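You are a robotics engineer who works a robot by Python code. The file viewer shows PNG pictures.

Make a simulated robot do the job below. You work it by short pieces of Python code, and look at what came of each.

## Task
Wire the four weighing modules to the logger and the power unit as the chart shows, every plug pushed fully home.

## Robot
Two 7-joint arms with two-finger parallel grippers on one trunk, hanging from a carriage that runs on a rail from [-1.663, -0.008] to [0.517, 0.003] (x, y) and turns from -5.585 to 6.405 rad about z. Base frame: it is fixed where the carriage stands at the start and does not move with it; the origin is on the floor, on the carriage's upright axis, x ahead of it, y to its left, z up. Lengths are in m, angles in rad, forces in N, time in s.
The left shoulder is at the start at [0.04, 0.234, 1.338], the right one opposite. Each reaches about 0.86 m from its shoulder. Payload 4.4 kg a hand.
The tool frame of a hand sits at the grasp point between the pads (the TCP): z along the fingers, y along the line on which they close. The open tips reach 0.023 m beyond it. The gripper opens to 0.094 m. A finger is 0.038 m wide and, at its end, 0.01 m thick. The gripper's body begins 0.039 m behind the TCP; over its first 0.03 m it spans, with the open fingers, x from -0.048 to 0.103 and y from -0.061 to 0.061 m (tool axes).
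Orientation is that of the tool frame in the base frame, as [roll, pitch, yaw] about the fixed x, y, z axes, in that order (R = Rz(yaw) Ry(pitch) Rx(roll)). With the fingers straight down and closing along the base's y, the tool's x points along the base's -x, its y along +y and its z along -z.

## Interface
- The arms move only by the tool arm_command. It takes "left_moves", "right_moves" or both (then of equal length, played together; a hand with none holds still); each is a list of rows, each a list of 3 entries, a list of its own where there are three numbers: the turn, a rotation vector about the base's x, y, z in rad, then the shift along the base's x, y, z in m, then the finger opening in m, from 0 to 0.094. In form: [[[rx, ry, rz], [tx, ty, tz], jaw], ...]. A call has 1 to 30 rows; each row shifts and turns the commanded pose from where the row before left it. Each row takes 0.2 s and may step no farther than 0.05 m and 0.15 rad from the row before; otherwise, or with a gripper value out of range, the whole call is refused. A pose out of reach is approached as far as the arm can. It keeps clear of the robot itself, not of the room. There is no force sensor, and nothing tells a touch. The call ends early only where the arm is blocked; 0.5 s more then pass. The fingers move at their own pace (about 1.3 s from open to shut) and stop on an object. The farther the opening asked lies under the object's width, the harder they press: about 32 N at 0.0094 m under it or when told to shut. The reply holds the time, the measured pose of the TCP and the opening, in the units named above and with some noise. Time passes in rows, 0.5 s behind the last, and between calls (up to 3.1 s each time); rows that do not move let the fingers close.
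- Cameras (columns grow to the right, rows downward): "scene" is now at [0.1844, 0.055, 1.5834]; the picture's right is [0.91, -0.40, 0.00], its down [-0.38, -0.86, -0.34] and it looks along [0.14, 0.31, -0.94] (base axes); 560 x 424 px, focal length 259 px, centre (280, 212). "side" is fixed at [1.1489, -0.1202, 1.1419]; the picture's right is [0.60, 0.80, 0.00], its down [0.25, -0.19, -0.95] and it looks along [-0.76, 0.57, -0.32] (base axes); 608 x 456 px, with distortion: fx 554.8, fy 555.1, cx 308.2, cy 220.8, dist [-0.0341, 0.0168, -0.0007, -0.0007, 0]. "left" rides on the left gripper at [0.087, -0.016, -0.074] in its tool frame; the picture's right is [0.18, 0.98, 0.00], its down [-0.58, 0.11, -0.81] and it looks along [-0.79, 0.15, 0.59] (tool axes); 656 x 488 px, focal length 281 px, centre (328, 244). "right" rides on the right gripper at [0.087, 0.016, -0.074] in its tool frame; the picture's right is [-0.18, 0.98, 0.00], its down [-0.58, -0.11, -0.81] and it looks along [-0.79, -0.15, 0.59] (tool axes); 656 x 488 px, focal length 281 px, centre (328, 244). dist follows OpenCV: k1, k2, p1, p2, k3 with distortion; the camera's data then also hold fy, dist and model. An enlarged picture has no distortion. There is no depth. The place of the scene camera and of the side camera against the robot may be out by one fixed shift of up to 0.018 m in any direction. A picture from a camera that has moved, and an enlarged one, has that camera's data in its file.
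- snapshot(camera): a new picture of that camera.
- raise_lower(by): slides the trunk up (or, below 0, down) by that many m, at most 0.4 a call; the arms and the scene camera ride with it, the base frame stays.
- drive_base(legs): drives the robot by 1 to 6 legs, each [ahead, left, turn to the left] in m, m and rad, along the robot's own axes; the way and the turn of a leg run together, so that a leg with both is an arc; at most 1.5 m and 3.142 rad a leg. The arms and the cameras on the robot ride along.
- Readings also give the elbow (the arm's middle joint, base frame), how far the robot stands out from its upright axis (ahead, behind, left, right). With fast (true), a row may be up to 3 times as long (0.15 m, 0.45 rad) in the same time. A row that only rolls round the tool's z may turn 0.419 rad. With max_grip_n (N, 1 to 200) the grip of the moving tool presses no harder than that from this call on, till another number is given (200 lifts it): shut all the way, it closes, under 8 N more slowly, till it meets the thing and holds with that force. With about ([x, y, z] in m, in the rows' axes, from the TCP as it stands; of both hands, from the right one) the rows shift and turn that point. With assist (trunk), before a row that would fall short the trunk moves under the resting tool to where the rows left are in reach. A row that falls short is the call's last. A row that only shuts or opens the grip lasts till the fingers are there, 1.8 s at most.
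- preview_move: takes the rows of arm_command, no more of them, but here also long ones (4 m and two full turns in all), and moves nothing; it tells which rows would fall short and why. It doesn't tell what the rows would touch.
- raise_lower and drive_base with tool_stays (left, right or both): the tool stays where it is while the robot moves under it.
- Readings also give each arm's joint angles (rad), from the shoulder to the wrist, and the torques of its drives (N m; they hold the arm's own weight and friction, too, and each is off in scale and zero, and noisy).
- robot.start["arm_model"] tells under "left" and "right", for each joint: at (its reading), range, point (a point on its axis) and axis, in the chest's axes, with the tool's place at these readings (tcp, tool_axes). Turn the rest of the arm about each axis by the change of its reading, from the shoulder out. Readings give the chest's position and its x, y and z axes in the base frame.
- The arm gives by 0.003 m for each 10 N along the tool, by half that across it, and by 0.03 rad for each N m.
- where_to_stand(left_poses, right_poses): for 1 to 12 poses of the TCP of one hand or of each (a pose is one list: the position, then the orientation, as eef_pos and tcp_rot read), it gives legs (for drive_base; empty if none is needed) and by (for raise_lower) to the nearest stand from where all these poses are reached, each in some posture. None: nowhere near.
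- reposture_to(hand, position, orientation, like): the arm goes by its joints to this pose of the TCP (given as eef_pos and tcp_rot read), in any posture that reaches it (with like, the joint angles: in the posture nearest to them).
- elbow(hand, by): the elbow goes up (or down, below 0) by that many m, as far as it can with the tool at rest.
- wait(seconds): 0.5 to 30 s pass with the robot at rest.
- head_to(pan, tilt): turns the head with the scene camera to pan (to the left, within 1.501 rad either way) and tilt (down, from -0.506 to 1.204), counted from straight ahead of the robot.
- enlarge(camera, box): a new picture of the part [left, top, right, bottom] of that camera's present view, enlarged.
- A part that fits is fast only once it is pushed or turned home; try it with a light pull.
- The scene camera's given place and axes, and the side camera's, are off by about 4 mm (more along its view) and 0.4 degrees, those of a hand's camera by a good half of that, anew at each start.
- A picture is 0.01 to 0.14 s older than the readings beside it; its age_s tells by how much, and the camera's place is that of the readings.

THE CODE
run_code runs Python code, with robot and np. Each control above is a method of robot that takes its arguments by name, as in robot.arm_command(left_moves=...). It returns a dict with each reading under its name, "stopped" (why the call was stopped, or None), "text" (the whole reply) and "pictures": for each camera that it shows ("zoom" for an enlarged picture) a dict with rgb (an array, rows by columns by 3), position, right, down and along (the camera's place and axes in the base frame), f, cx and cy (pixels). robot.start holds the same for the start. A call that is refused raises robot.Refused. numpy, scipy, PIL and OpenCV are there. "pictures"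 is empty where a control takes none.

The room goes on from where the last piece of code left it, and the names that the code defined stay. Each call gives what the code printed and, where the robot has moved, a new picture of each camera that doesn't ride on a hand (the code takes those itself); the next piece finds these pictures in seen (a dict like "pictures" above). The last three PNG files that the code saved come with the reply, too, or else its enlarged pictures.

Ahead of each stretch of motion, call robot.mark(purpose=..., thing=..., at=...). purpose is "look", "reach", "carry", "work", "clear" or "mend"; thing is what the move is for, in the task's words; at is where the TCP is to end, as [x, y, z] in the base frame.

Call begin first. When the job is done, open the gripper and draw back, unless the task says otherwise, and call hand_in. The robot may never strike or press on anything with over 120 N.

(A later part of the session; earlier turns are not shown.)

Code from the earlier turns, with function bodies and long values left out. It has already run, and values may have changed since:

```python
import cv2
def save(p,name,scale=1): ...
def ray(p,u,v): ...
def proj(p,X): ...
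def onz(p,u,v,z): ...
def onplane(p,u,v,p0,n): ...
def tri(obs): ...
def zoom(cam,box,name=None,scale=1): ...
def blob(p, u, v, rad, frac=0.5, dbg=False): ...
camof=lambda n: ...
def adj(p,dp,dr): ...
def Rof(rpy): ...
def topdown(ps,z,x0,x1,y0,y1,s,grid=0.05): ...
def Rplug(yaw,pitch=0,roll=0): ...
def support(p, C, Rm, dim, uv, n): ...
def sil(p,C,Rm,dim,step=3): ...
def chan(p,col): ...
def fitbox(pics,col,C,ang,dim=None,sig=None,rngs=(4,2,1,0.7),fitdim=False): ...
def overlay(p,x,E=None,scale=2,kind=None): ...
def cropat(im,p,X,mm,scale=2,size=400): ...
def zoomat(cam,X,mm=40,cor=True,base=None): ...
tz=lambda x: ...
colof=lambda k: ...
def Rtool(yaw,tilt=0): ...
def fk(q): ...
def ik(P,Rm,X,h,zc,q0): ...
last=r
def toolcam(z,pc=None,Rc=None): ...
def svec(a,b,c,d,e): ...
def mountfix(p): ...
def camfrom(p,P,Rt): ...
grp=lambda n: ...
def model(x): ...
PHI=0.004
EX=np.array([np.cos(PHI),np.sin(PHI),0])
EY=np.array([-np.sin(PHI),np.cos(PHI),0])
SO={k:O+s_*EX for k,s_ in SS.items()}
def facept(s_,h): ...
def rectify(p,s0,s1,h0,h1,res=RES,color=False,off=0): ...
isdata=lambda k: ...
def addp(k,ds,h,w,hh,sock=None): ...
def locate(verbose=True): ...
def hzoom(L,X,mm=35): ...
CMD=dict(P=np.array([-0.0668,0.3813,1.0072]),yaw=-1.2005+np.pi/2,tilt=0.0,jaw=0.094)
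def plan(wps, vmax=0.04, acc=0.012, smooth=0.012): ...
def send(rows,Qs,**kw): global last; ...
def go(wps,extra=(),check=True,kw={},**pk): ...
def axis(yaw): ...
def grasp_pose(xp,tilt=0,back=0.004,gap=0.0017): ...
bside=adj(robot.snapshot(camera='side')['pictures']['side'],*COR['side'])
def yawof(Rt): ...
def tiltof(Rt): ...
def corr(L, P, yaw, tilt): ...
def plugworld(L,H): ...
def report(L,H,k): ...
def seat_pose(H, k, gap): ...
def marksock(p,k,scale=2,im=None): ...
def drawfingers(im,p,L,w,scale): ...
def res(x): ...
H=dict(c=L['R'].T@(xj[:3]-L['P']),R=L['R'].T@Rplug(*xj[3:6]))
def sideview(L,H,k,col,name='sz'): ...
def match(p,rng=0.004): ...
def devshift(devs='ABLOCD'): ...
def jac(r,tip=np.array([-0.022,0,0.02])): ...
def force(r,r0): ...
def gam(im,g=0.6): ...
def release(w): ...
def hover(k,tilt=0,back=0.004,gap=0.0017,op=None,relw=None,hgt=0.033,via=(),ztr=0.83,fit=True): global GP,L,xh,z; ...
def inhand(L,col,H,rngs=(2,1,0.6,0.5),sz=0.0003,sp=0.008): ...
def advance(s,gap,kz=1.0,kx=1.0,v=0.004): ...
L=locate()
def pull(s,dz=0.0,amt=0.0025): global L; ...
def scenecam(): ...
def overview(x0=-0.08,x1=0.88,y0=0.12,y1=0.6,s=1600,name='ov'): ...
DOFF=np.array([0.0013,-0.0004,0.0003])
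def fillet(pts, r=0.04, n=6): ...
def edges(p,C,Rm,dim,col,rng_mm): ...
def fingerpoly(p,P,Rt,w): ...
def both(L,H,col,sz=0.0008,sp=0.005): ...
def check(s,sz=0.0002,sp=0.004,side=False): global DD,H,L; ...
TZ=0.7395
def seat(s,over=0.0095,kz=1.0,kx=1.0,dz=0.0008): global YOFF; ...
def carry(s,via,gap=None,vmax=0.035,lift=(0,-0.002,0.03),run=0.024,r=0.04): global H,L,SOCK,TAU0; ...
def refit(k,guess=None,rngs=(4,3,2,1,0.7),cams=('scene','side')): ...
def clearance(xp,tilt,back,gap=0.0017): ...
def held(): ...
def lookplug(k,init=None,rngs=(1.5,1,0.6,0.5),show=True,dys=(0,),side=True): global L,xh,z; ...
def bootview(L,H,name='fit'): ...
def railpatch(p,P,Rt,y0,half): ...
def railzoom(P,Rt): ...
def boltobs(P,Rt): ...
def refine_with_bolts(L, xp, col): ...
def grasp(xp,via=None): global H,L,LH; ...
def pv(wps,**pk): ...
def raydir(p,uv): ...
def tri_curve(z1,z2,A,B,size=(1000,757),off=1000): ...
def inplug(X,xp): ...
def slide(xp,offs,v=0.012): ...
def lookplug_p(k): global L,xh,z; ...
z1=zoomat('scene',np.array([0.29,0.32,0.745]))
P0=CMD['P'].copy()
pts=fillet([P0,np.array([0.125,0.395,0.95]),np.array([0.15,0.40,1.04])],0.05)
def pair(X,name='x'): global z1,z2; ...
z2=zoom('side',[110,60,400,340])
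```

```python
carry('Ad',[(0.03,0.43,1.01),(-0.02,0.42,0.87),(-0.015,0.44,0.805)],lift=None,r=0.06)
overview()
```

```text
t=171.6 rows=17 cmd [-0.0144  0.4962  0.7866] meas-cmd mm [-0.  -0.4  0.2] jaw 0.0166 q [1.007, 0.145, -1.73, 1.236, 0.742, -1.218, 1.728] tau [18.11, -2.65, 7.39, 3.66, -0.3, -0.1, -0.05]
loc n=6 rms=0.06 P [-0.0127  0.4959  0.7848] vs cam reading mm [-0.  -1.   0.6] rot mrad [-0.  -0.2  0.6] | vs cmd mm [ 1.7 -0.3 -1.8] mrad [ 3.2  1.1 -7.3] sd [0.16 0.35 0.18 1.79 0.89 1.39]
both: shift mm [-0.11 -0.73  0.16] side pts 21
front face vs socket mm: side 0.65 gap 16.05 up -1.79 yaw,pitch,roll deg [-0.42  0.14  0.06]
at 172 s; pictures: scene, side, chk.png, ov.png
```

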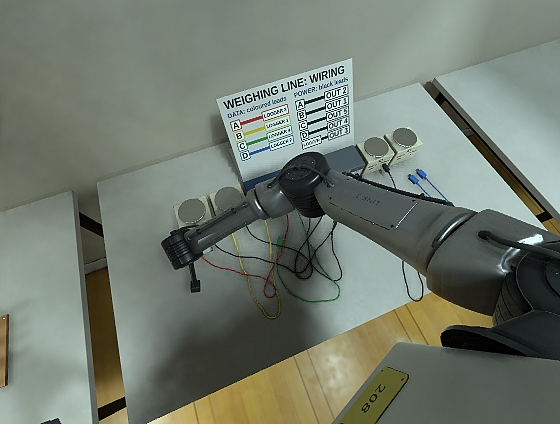

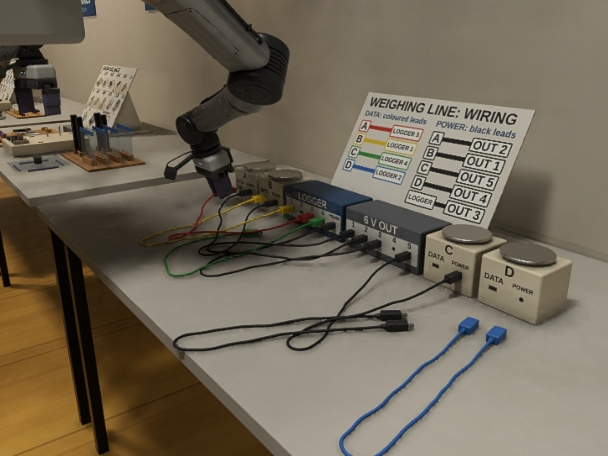

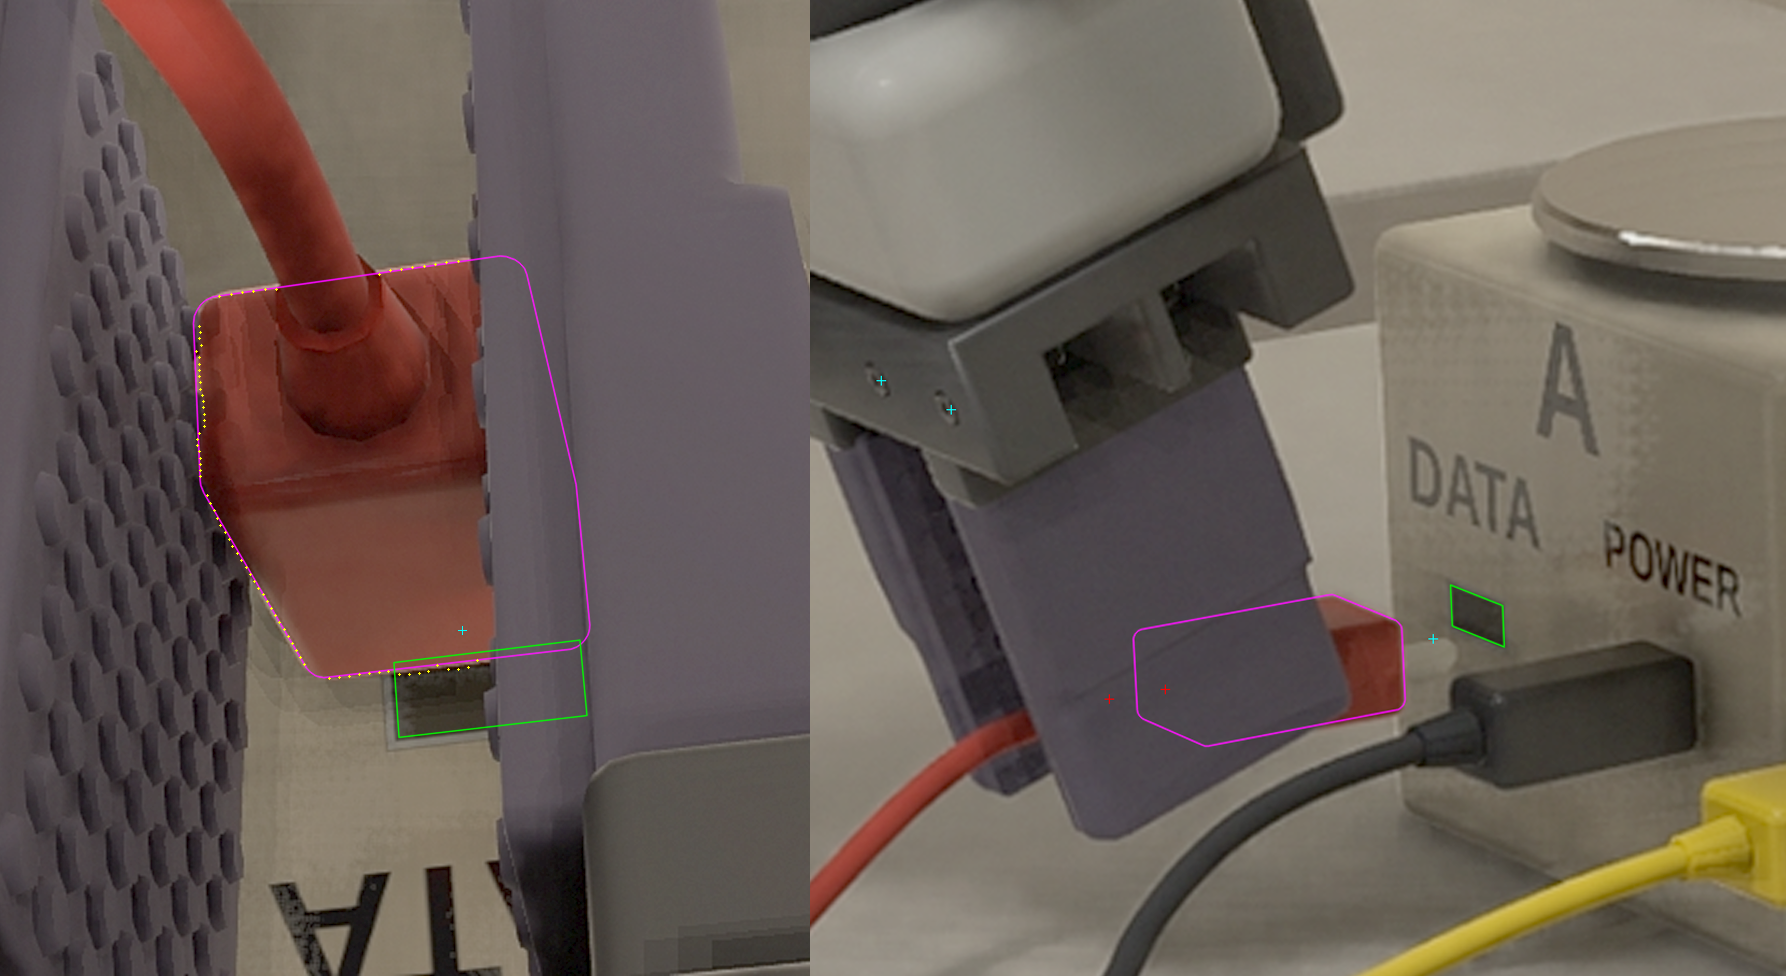

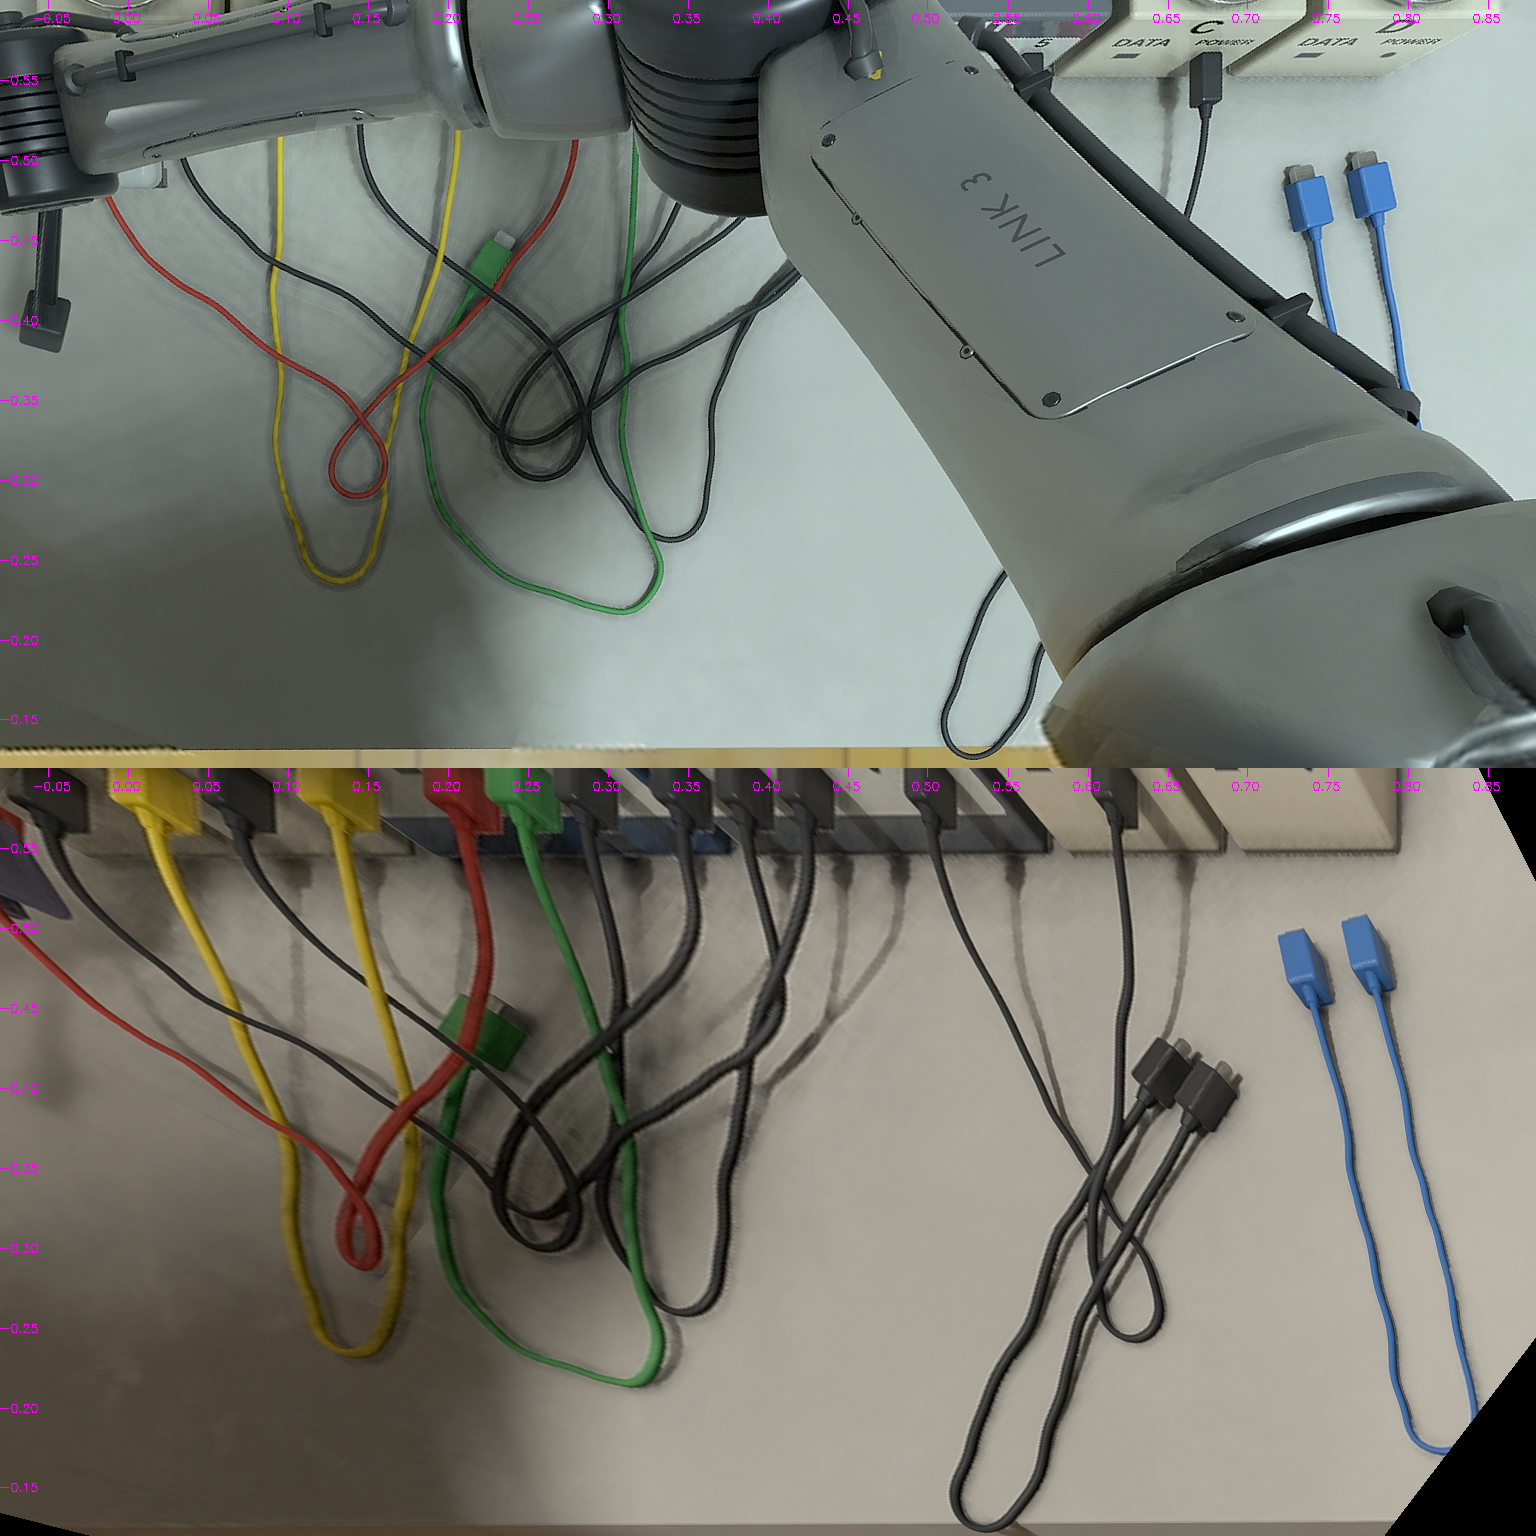

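```python
robot.mark(purpose='work',thing='red data plug into module A DATA',at=seat_pose(H,'Ad',0)[0].tolist())
advance('Ad',0.0134); check('Ad',side=True)
```

```text
t=172.2 rows=1 cmd [-0.015   0.4989  0.7883] meas-cmd mm [ 1.5 -1.6 -1.2] jaw 0.0166 q [1.011, 0.147, -1.726, 1.236, 0.745, -1.22, 1.723] tau [19.11, -2.22, 7.8, 3.78, -0.18, -0.21, -0.12]
loc n=6 rms=0.03 P [-0.0128  0.4984  0.7873] vs cam reading mm [ 1.4 -1.6  1. ] rot mrad [ 0.  -1.2 -0. ] | vs cmd mm [ 2.2 -0.5 -1.1] mrad [ 3.8  0.3 -5.8] sd [0.16 0.34 0.18 1.8  0.9  1.38]
both: shift mm [-0.14 -0.18  0.13] side pts 13
front face vs socket mm: side 0.45 gap 13.81 up 0.82 yaw,pitch,roll deg [-0.34  0.17  0.01]
at 172 s; pictures: scene, side, chk.png
```

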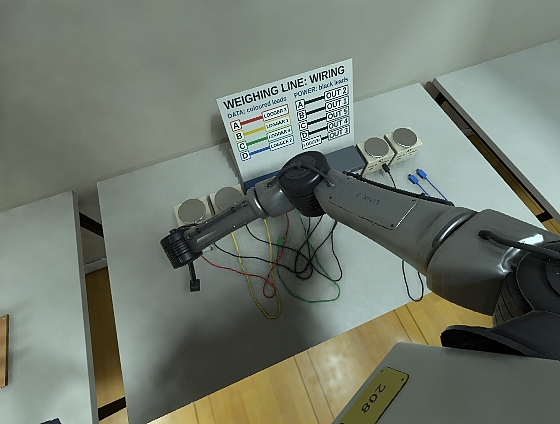

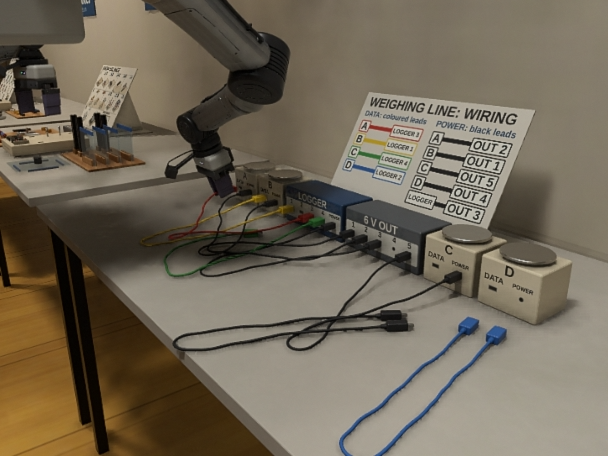

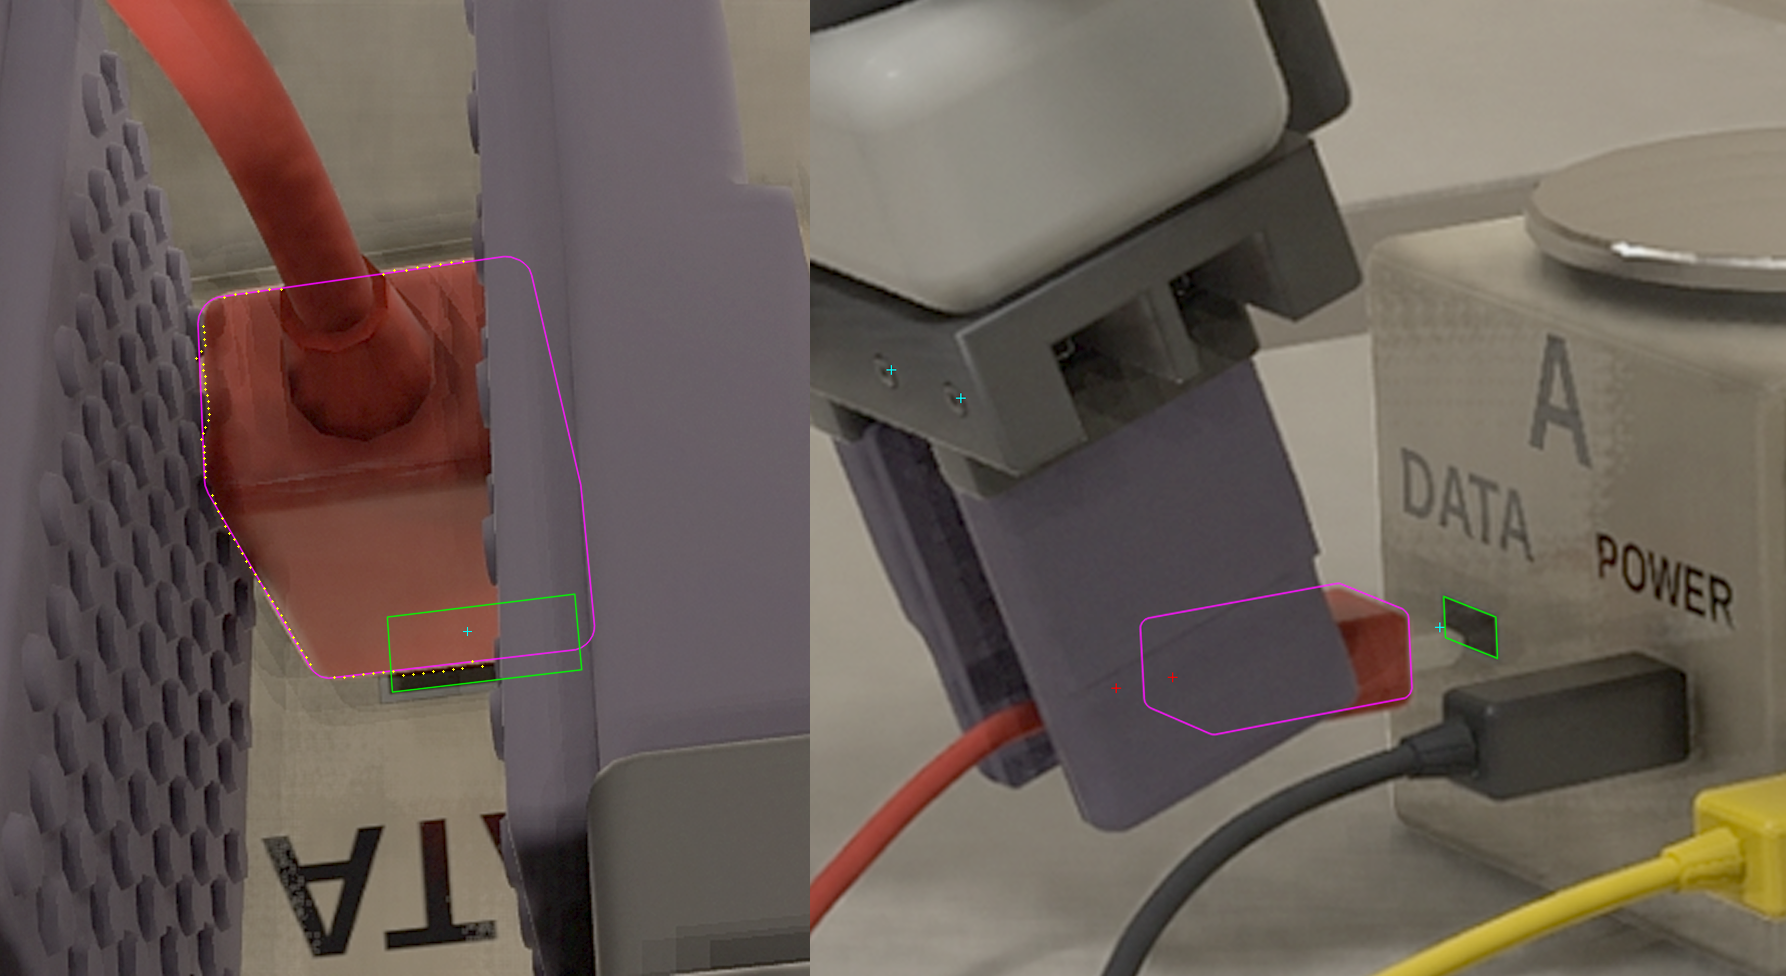

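```python
ok=seat('Ad',kz=0.25,kx=0.45)
print(ok)
pair([0.215,0.40,0.75])
```

```text
t=173.7 rows=6 cmd [-0.0153  0.5222  0.7889] meas-cmd mm [  0.7 -11.8  -0.3] jaw 0.0166 q [1.018, 0.14, -1.707, 1.178, 0.771, -1.197, 1.663] tau [24.18, 3.69, 8.44, -1.75, -2.34, 0.14, -0.13]
force N [-2.2 15.9 -4.4] resid [ 0.61  0.38 -0.11 -0.06  0.13  0.06 -0.03]
loc n=6 rms=0.03 P [-0.0138  0.5118  0.7874] vs cam reading mm [ 1.2 -1.2  0.4] rot mrad [-0.1 -0.1 -0.4] | vs cmd mm [  1.5 -10.3  -1.6] mrad [-7.3 -0.6 -3.1] sd [0.36 0.53 0.24 1.77 1.21 1.52]
inhand shift mm [-0.11  0.19 -0.04] ang deg [-0.01  0.01  0.01] c [-0.017   0.0003  0.0211]
front face vs socket mm: side -0.52 gap 0.30 up 0.48 yaw,pitch,roll deg [-0.19 -0.45 -0.03]
t=174.5 rows=3 cmd [-0.0153  0.5094  0.7881] meas-cmd mm [0.9 0.9 0.3] jaw 0.0166 q [1.023, 0.143, -1.731, 1.194, 0.771, -1.19, 1.688] tau [17.43, -2.59, 7.06, 3.53, 0.36, -0.38, -0.11]
force N [ 2.  -2.6  0.4] resid [ 0.68  0.02  0.28 -0.62  0.24  0.03 -0.1 ]
loc n=6 rms=0.03 P [-0.0137  0.5114  0.7872] vs cam reading mm [ 1.5 -1.6  1.9] rot mrad [-0.  -0.5 -0.9] | vs cmd mm [ 1.5  2.  -0.9] mrad [-0.9  2.   0.8] sd [0.36 0.53 0.24 1.77 1.21 1.52]
inhand shift mm [-0.12  0.11 -0.04] ang deg [-0.02  0.02  0.02] c [-0.0171  0.0003  0.0212]
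front face vs socket mm: side -0.64 gap 0.51 up 0.52 yaw,pitch,roll deg [ 0.01 -0.06  0.14]
moved under pull mm 0.20
True
at 175 s; pictures: scene, side, chk.png, x.png
```

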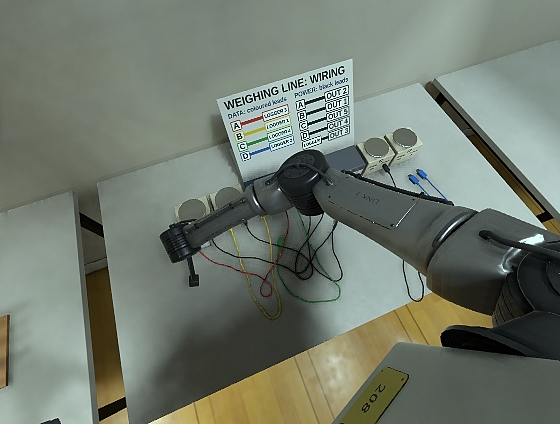

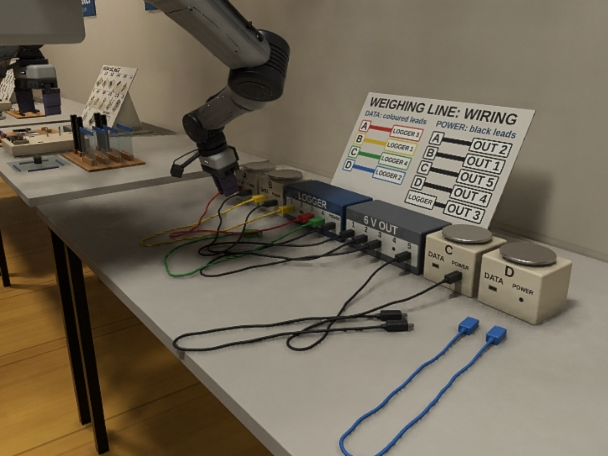

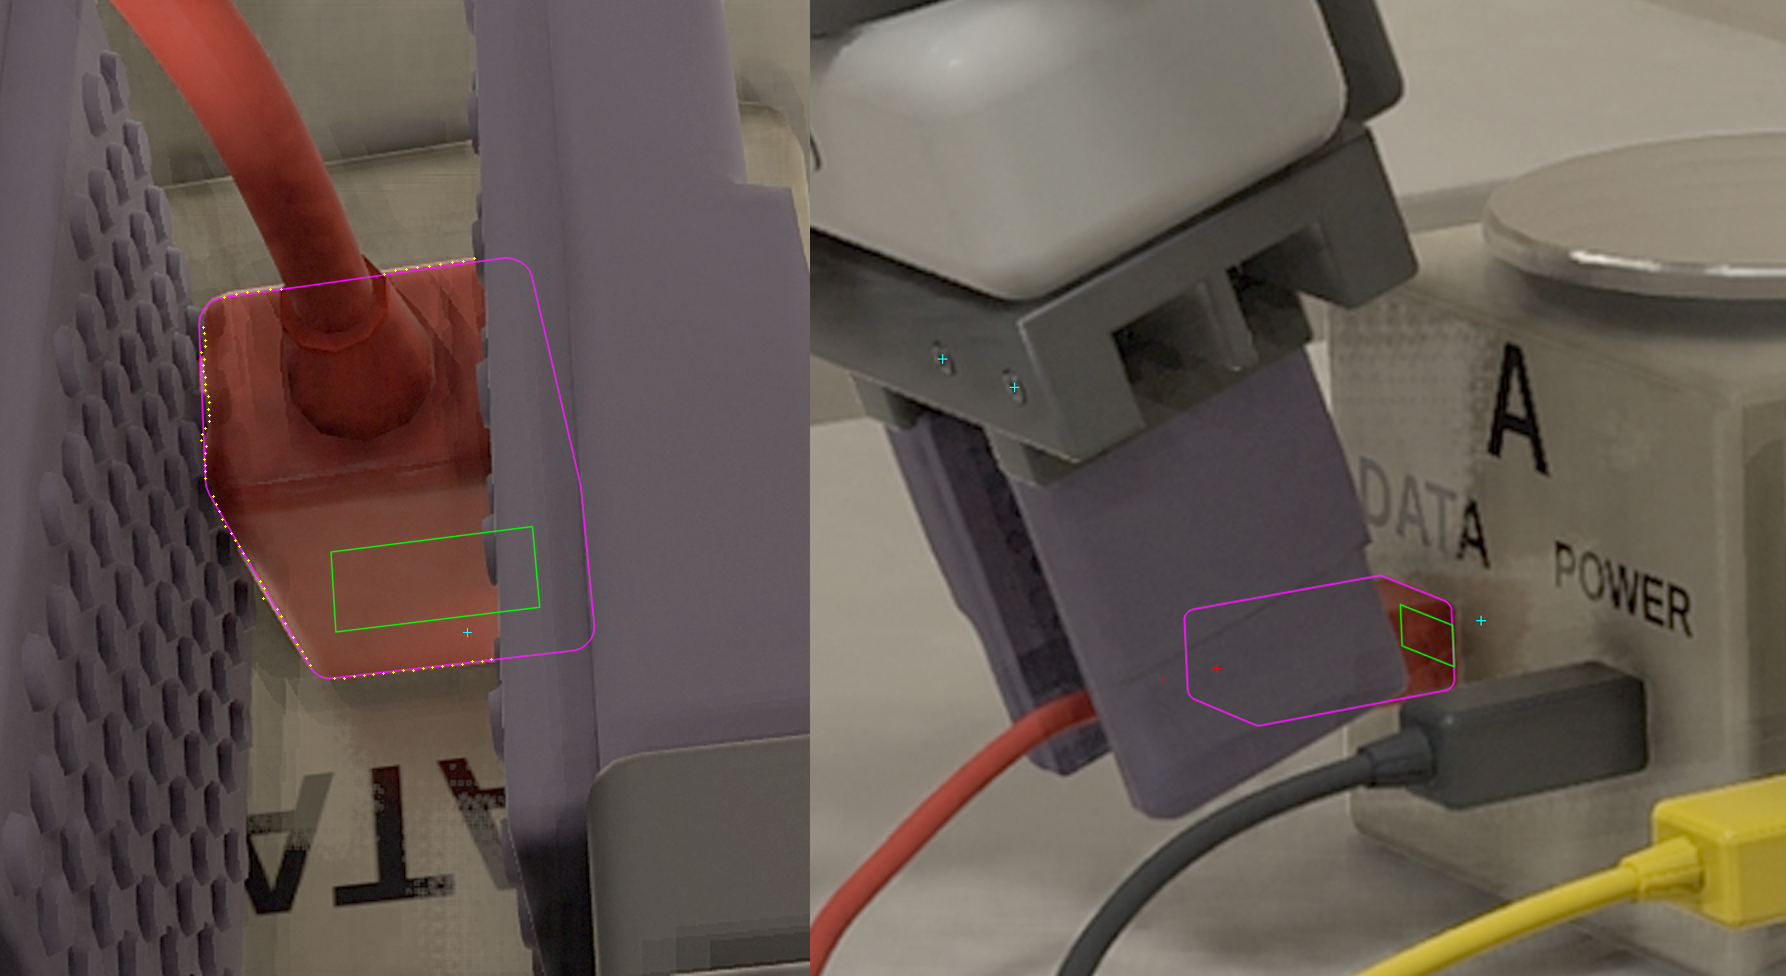

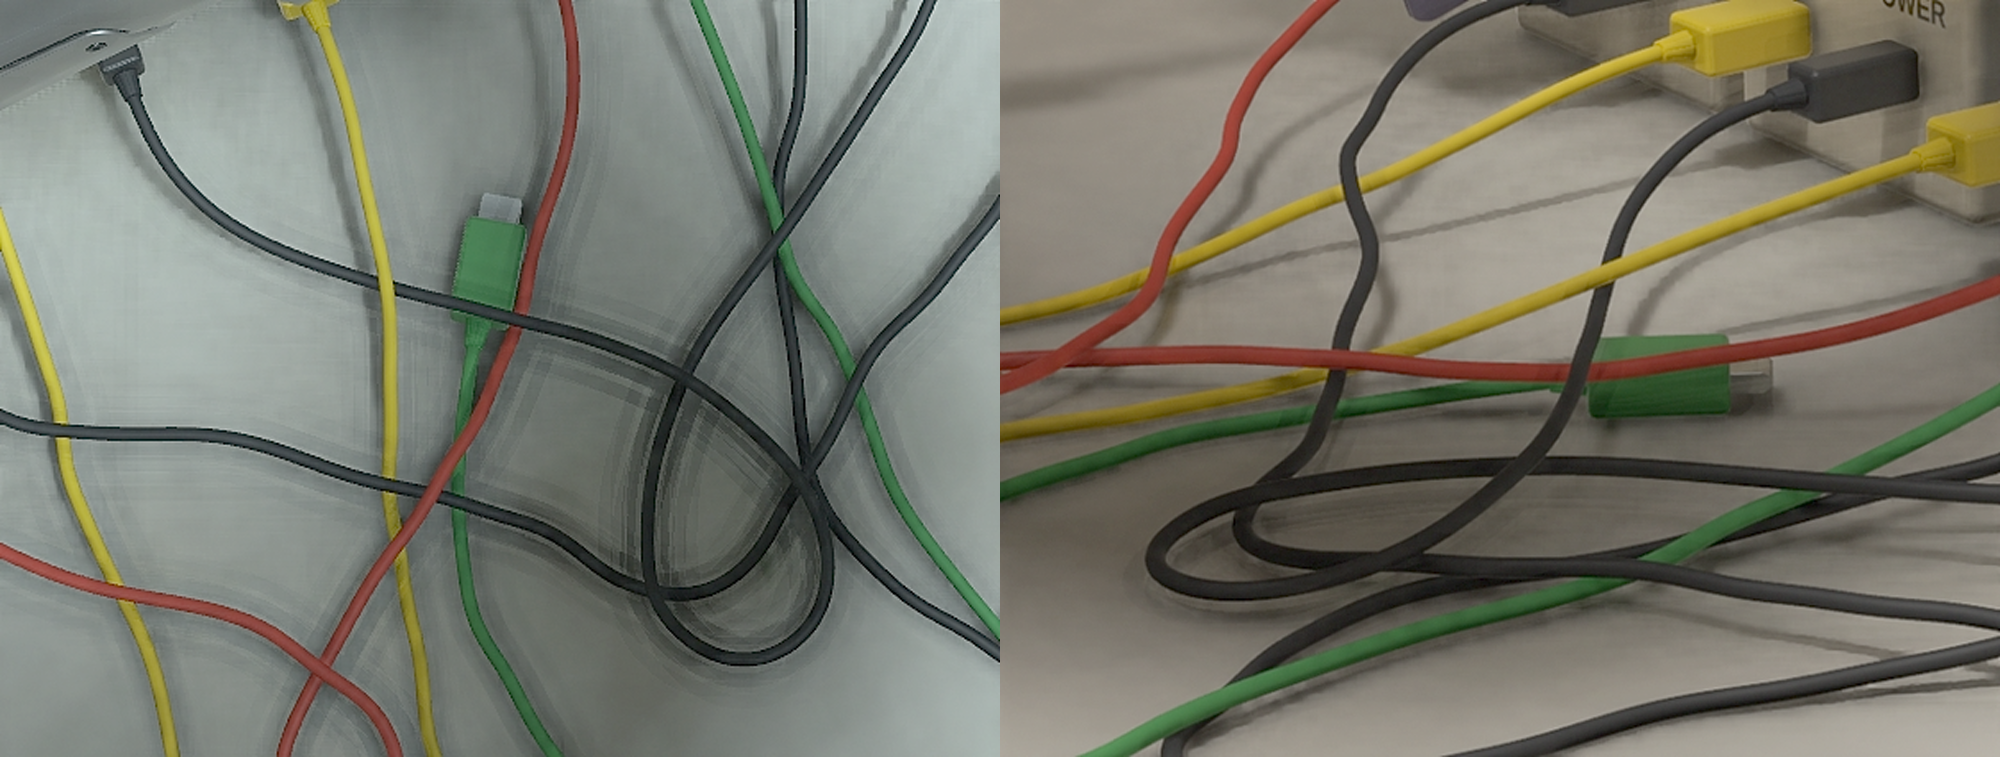

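```python
print({k:SO[k].round(4).tolist() for k in SO})
def seatfit(s,col,cams=('side',),occ=None,show=False):
    C=SO[s]-EY*0.015+[-0.0001,0,-0.0002]
    ps=[zoomat(c,C,base={'scene':scenecam()[0] if c=='scene' else None,'side':bside}[c]) for c in cams]
    for p in ps:
        if occ: p['occ']=fingerpoly(p,L['P'],L['R'],occ); p['pol']=True
    xf,E=fitbox(ps,col,C,[PHI,0,0],sig=[.0001,.003,.0003,.002,.002,.002] if len(cams)==1 else [.0005,.003,.0005,.004,.004,.002],rngs=(2,1.2,0.7,0.5))
    d=xf[:3]+EY*0.015-SO[s]
    print(s,'side %.2f gap %.2f up %.2f'%(d@EX*1000,-d@EY*1000,d[2]*1000),[len(e) for _,_,e in E])
    return np.hstack([cropat(gam(overlay(p,xf,E)),p,xf[:3],30,size=450) for p in ps])
ims=[seatfit('Ad',colof('Rb'),occ=0.018),seatfit('Ap','k'),seatfit('Bd',colof('Ya')),seatfit('L1',colof('Ya')),seatfit('L3',colof('Rb')),seatfit('L4',colof('Ga'))]
save(np.vstack([np.hstack(ims[:3]),np.hstack(ims[3:])]),'fit')
```

```text
{'Ad': [-0.0136, 0.5498, 0.772], 'Ap': [0.0344, 0.55, 0.772], 'Bd': [0.0964, 0.5502, 0.772], 'Bp': [0.1444, 0.5504, 0.772], 'L1': [0.2034, 0.5507, 0.772], 'L2': [0.2394, 0.5508, 0.772], 'L3': [0.2754, 0.551, 0.772], 'L4': [0.3114, 0.5511, 0.772], 'Lp': [0.3474, 0.5512, 0.772], 'O1': [0.4034, 0.5515, 0.772], 'O2': [0.4394, 0.5516, 0.772], 'O3': [0.4754, 0.5518, 0.772], 'O4': [0.5114, 0.5519, 0.772], 'O5': [0.5474, 0.552, 0.772], 'Cd': [0.6064, 0.5523, 0.772], 'Cp': [0.6544, 0.5525, 0.772], 'Dd': [0.7164, 0.5527, 0.772], 'Dp': [0.7644, 0.5529, 0.772]}
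Ad side -0.11 gap 0.37 up 0.04 [16]
Ap side -0.10 gap -0.10 up -0.14 [20]
Bd side -0.11 gap 0.35 up 0.06 [55]
L1 side -0.10 gap 0.09 up -0.09 [61]
L3 side -0.10 gap -0.42 up -0.16 [52]
L4 side -0.11 gap -0.22 up 0.04 [64]
at 175 s; pictures: fit.png
```

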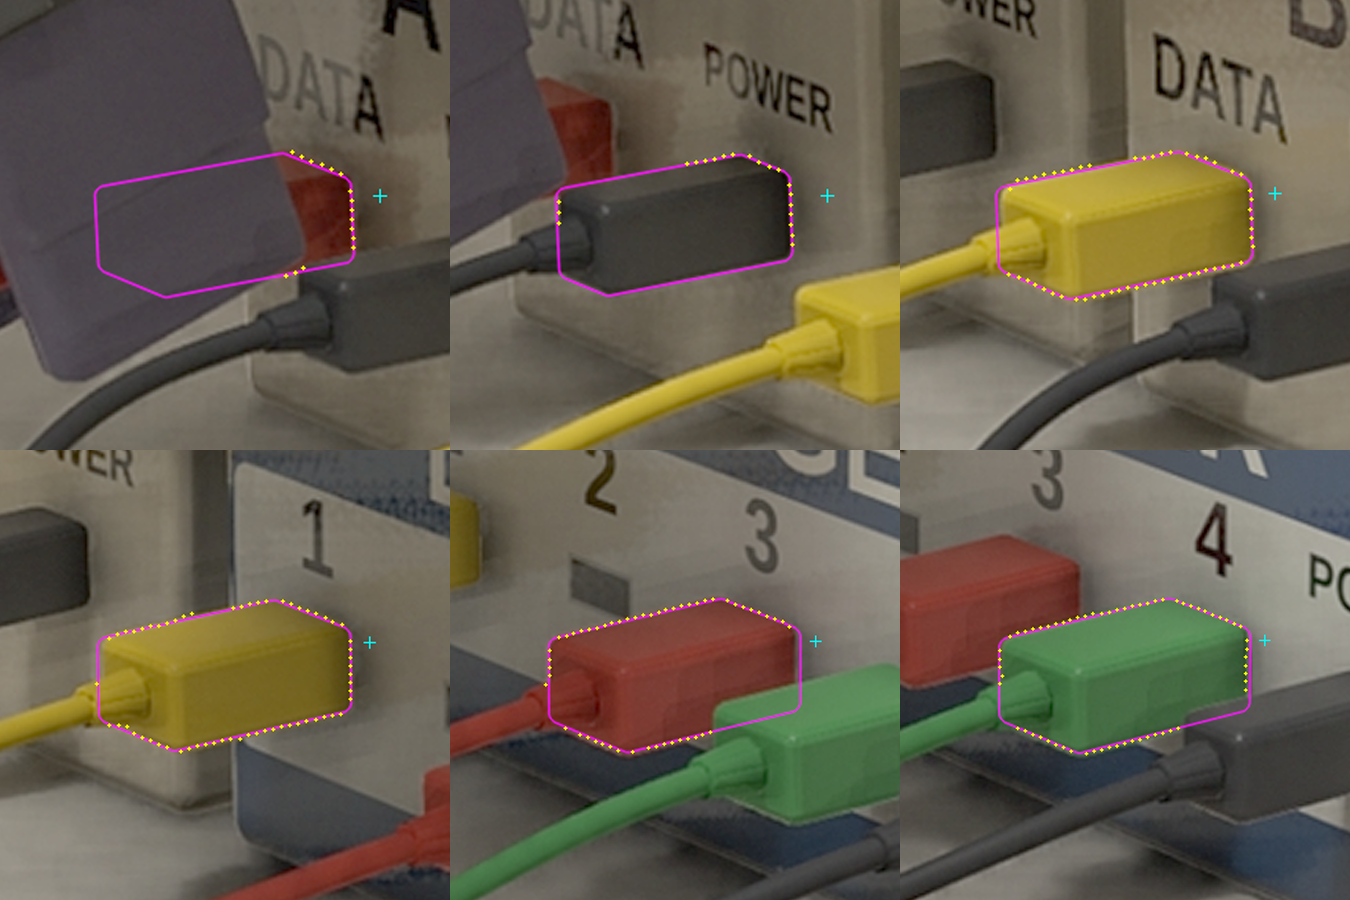

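```python
pair([0.195,0.32,0.745])
for end,t in (((0.195,0.17,0.768),0),((0.18,0.17,0.768),0),((0.195,0.19,0.768),0),((0.195,0.17,0.772),-0.15)):
    w=[(CMD['P']+[0,0,0.04],CMD['yaw'],CMD['tilt'],0.025),(np.array([0.19,0.32,0.80]),0.1,0,0.02),(np.array([0.19,0.32,0.763]),0.1,0,0.02),(np.array(end),0.0,t,0.02)]
    rows,Qs=plan(w,vmax=0.045); print(end,t,robot.preview_move(right_moves=rows[:30])['text'])
```

```text
(0.195, 0.17, 0.768) 0 every row is in reach
(0.18, 0.17, 0.768) 0 every row is in reach
(0.195, 0.19, 0.768) 0 every row is in reach
(0.195, 0.17, 0.772) -0.15 every row is in reach
at 175 s; pictures: scene, side, x.png
```

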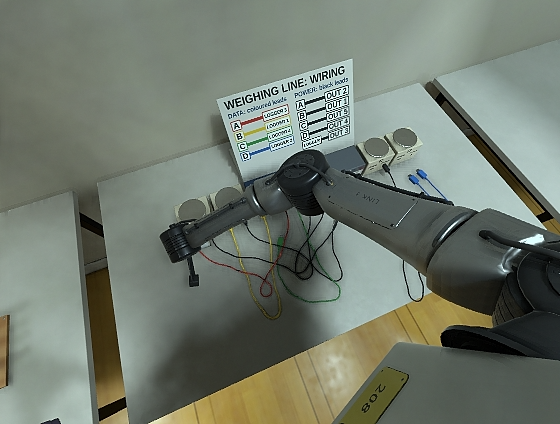

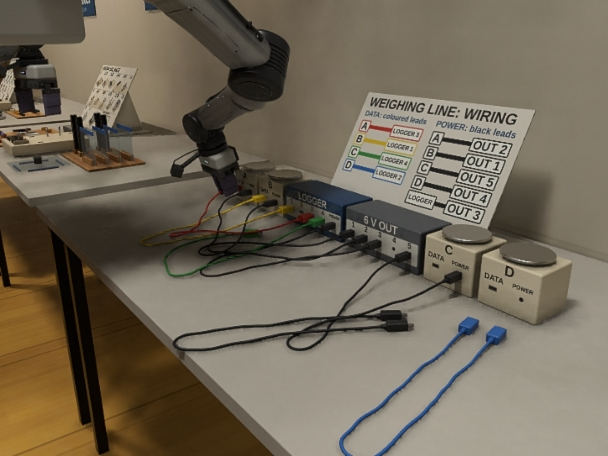

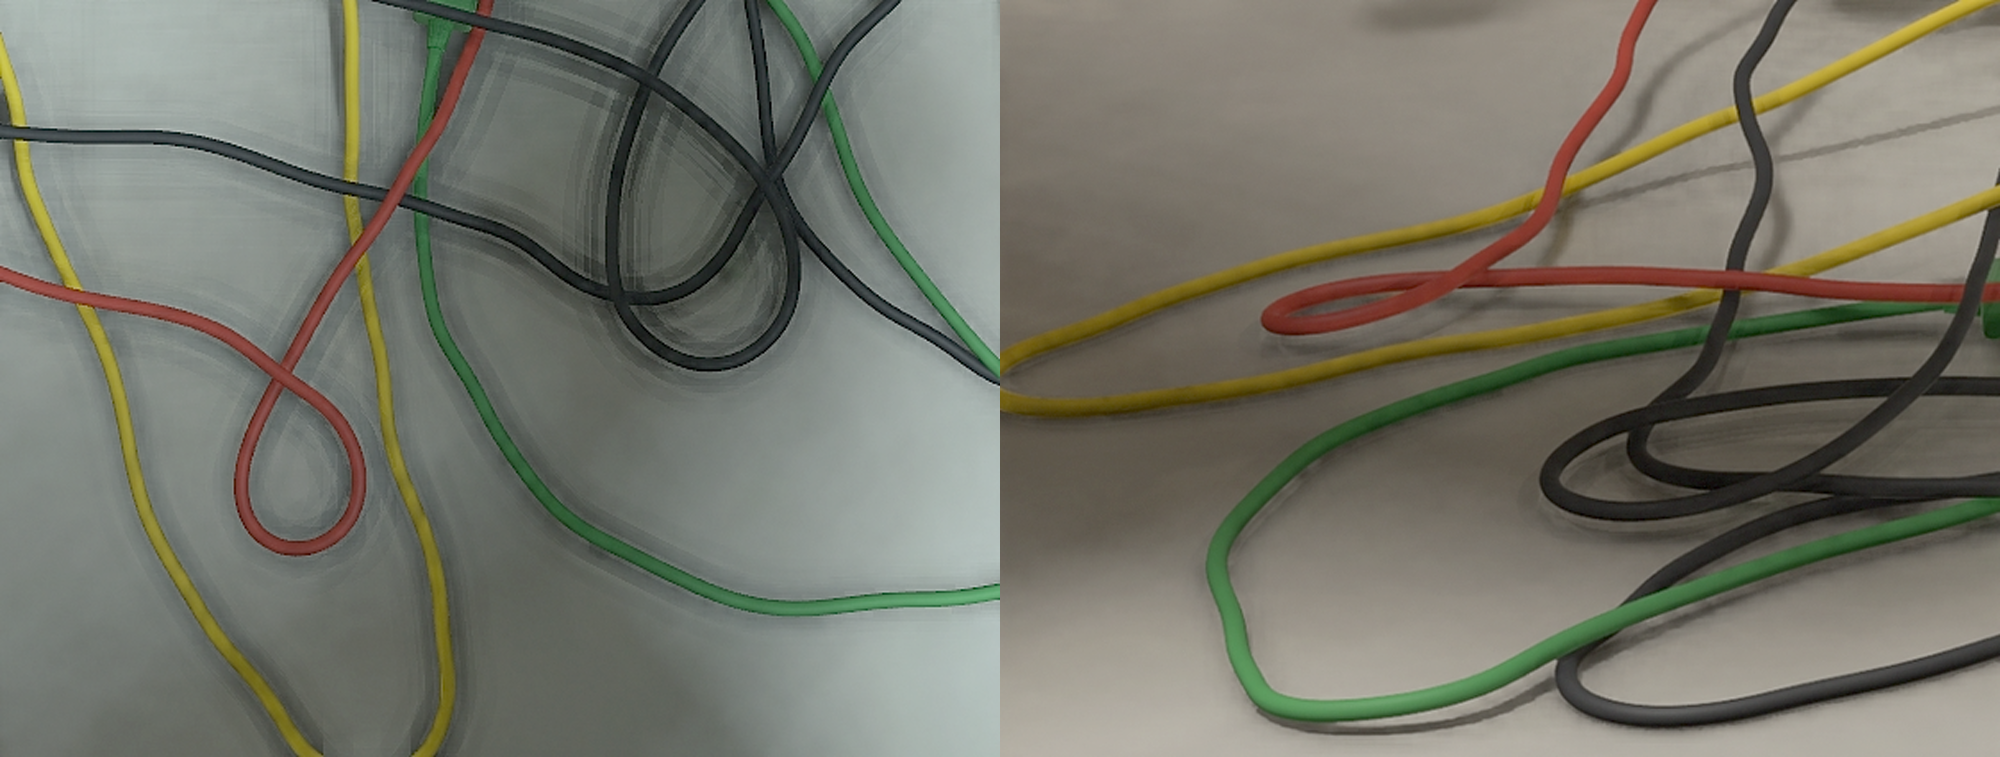

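```python
cG=tri_curve(z1,z2,[(423,270),(428,305),(440,338),(465,375),(490,420),(520,467),(550,503),(590,535)],[(1880,308),(1740,328),(1620,345),(1550,362),(1450,392),(1350,425),(1290,465),(1240,515),(1215,565)])
print(cG.round(4))
Gc=cG[2:6,:3].mean(0); dv=cG[2,:3]-cG[5,:3]; yg=np.arctan2(-dv[0],dv[1]); print(Gc,np.degrees(yg))
Gg=np.r_[Gc[:2],TZ+0.0007+0.023]
P0=CMD['P'].copy()
robot.mark(purpose='clear',thing='the seated red plug',at=(P0+[0,-0.008,0.025]).tolist())
if release(0.025):
    robot.mark(purpose='reach',thing='green lead, to draw its plug out from under the other leads',at=Gg.tolist())
    go([(P0+[0,-0.008,0.026],CMD['yaw'],CMD['tilt'],0.025,0.014),(np.array([0.04,0.46,0.83]),0.05,0.22,0.025),(np.array([0.155,0.35,0.82]),yg*0.9,0.04,0.016),(Gg-DOFF+[0,0,0.028],yg,0,0.016)],smooth=0.006)
    L=locate(); z=hzoom(L,Gc,40)
    im=gam(np.asarray(z['rgb'])); im=cv2.resize(im,None,fx=2,fy=2,interpolation=cv2.INTER_CUBIC)
    for q in proj(z,cG[:,:3]): cv2.drawMarker(im,(int(q[0]*2),int(q[1]*2)),(255,0,255),cv2.MARKER_CROSS,12)
    save(im,'hz')
```

```text
[[0.1859 0.3562 0.7415 0.7139]
 [0.1836 0.3468 0.741  0.2941]
 [0.1834 0.3371 0.741  0.162 ]
 [0.1861 0.3251 0.7415 0.0282]
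 [0.188  0.3113 0.7415 0.413 ]
 [0.1909 0.2968 0.7415 0.5543]
 [0.1948 0.285  0.742  0.0666]
 [0.2018 0.2734 0.7412 0.4119]]
[0.1871 0.3176 0.7414] 10.513904697075526
t=175.6 rows=1 cmd [-0.0153  0.5094  0.7881] meas-cmd mm [ 1.4 -0.9 -1.2] jaw 0.025 q [1.023, 0.143, -1.731, 1.199, 0.768, -1.192, 1.693] tau [18.41, -2.45, 7.61, 3.22, -0.2, -0.12, -0.07]
t=178.3 rows=12 cmd [0.1858 0.318  0.7909] meas-cmd mm [-0.7 -2.3 -1.2] jaw 0.0161 q [0.894, 0.635, -1.864, 2.03, 0.733, -1.269, 1.806] tau [11.74, 2.46, 6.23, 5.04, 0.14, -0.03, -0.18]
loc n=0 rms=0.00 P [0.1875 0.318  0.7892] vs cam reading mm [ 1.5 -0.5  1. ] rot mrad [0. 0. 0.] | vs cmd mm [ 1.7 -0.  -1.7] mrad [-2.8 -1.6 -1.6] sd [0. 0. 0. 0. 0. 0.]
at 178 s; pictures: scene, side, hz.png
```

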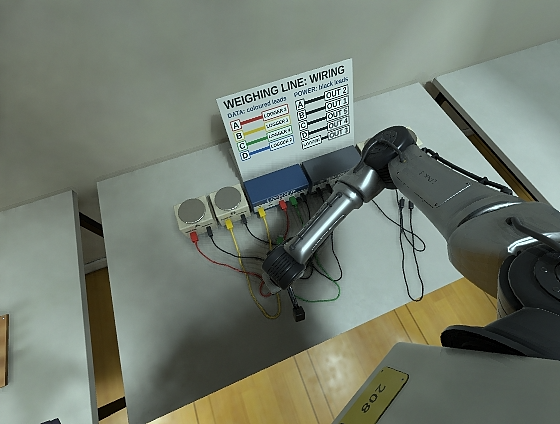

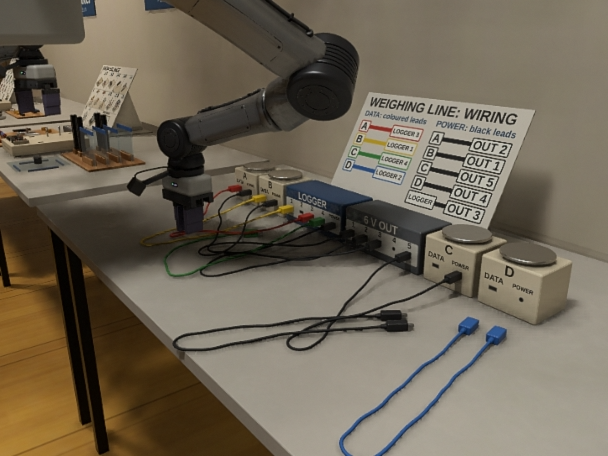

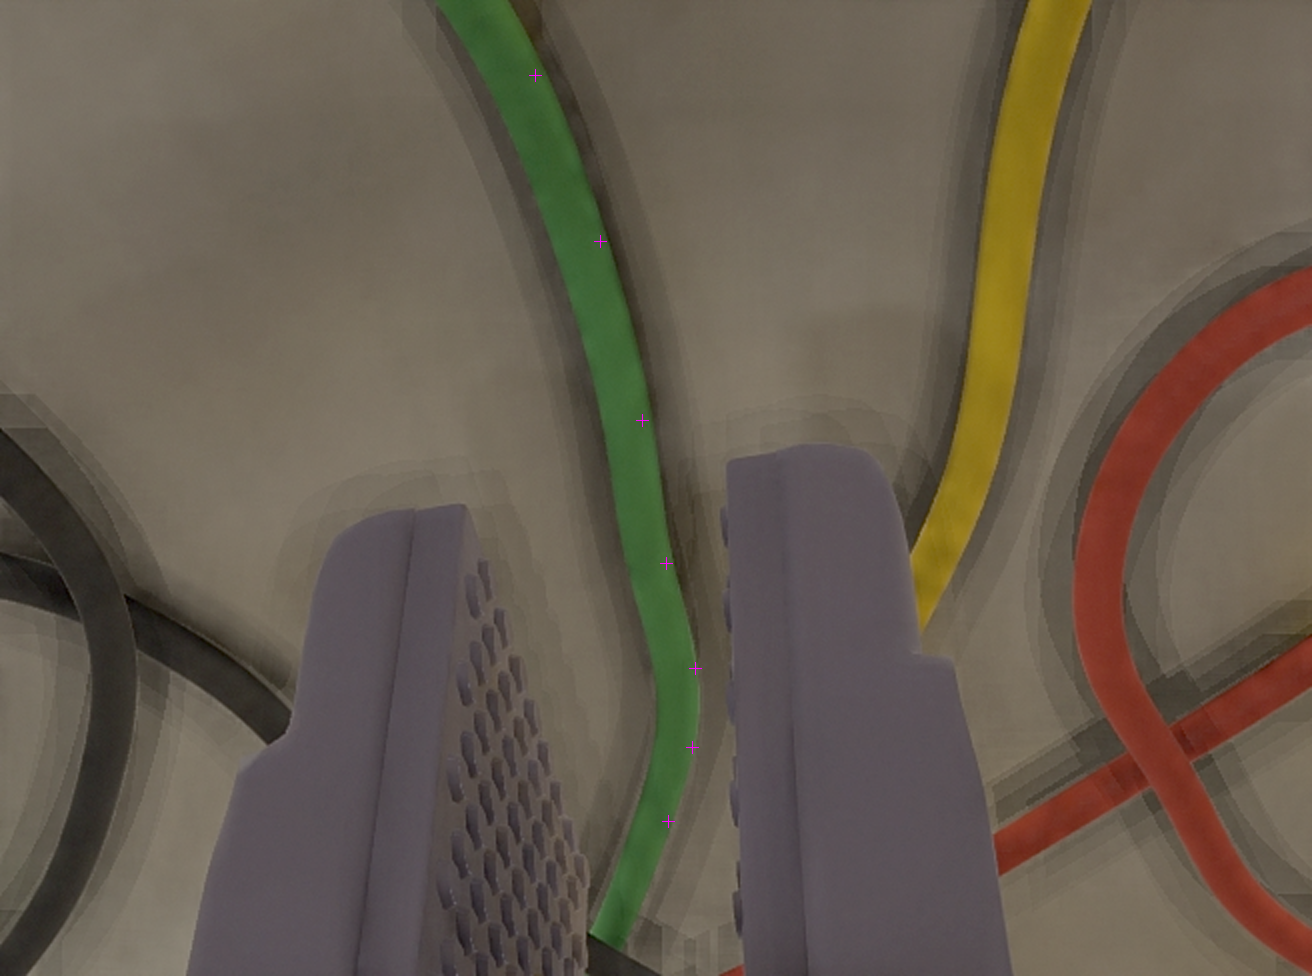

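```python
Pb,okb=refine_with_bolts(L,None,None); print(Pb,Pb-CMD['P'])
ez=(Pb-CMD['P'])[2] if okb else -0.001
tgt=np.array([0.1885+0.0025-0.0005,0.311,TZ+0.023+0.0006-np.clip(ez,-0.0015,0.001)])
print(tgt)
go([(tgt+[0,0,0.014],yg,0,0.012),(tgt,yg,0,0.012,0.007)],extra=[0.0],smooth=0.003)
L=locate(); Pb,okb=refine_with_bolts(L,None,None); print(Pb,'tip gap',Pb[2]-0.023-TZ, last['right_gripper_width'])
z=hzoom(L,tgt-[0,0,0.021],40); zs_=zoomat('side',tgt-[0,0,0.015],base=bside)
save(np.hstack([cv2.resize(gam(np.asarray(z['rgb'])),(1000,757),interpolation=cv2.INTER_CUBIC),cv2.resize(gam(np.asarray(zs_['rgb'])),(1000,757),interpolation=cv2.INTER_CUBIC)]),'hz')
```

```text
bolts []
[0.1875 0.318  0.7892] [ 0.0017 -0.     -0.0017]
[0.1905 0.311  0.7641]
t=180.2 rows=5 cmd [0.1905 0.311  0.7641] meas-cmd mm [ 1.9 -1.1 -1.5] jaw 0.0032 q [0.843, 0.627, -1.876, 1.974, 0.684, -1.229, 1.801] tau [11.3, 2.51, 6.0, 5.31, 0.12, 0.0, -0.14]
loc n=0 rms=0.00 P [0.1932 0.3109 0.7627] vs cam reading mm [ 1.5 -0.5  1. ] rot mrad [0. 0. 0.] | vs cmd mm [ 2.7 -0.1 -1.4] mrad [ 0.2 -3.1 -3. ] sd [0. 0. 0. 0. 0. 0.]
bolts []
[0.1932 0.3109 0.7627] tip gap 0.00022067548396664804 0.0032
at 180 s; pictures: scene, side, hz.png
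```

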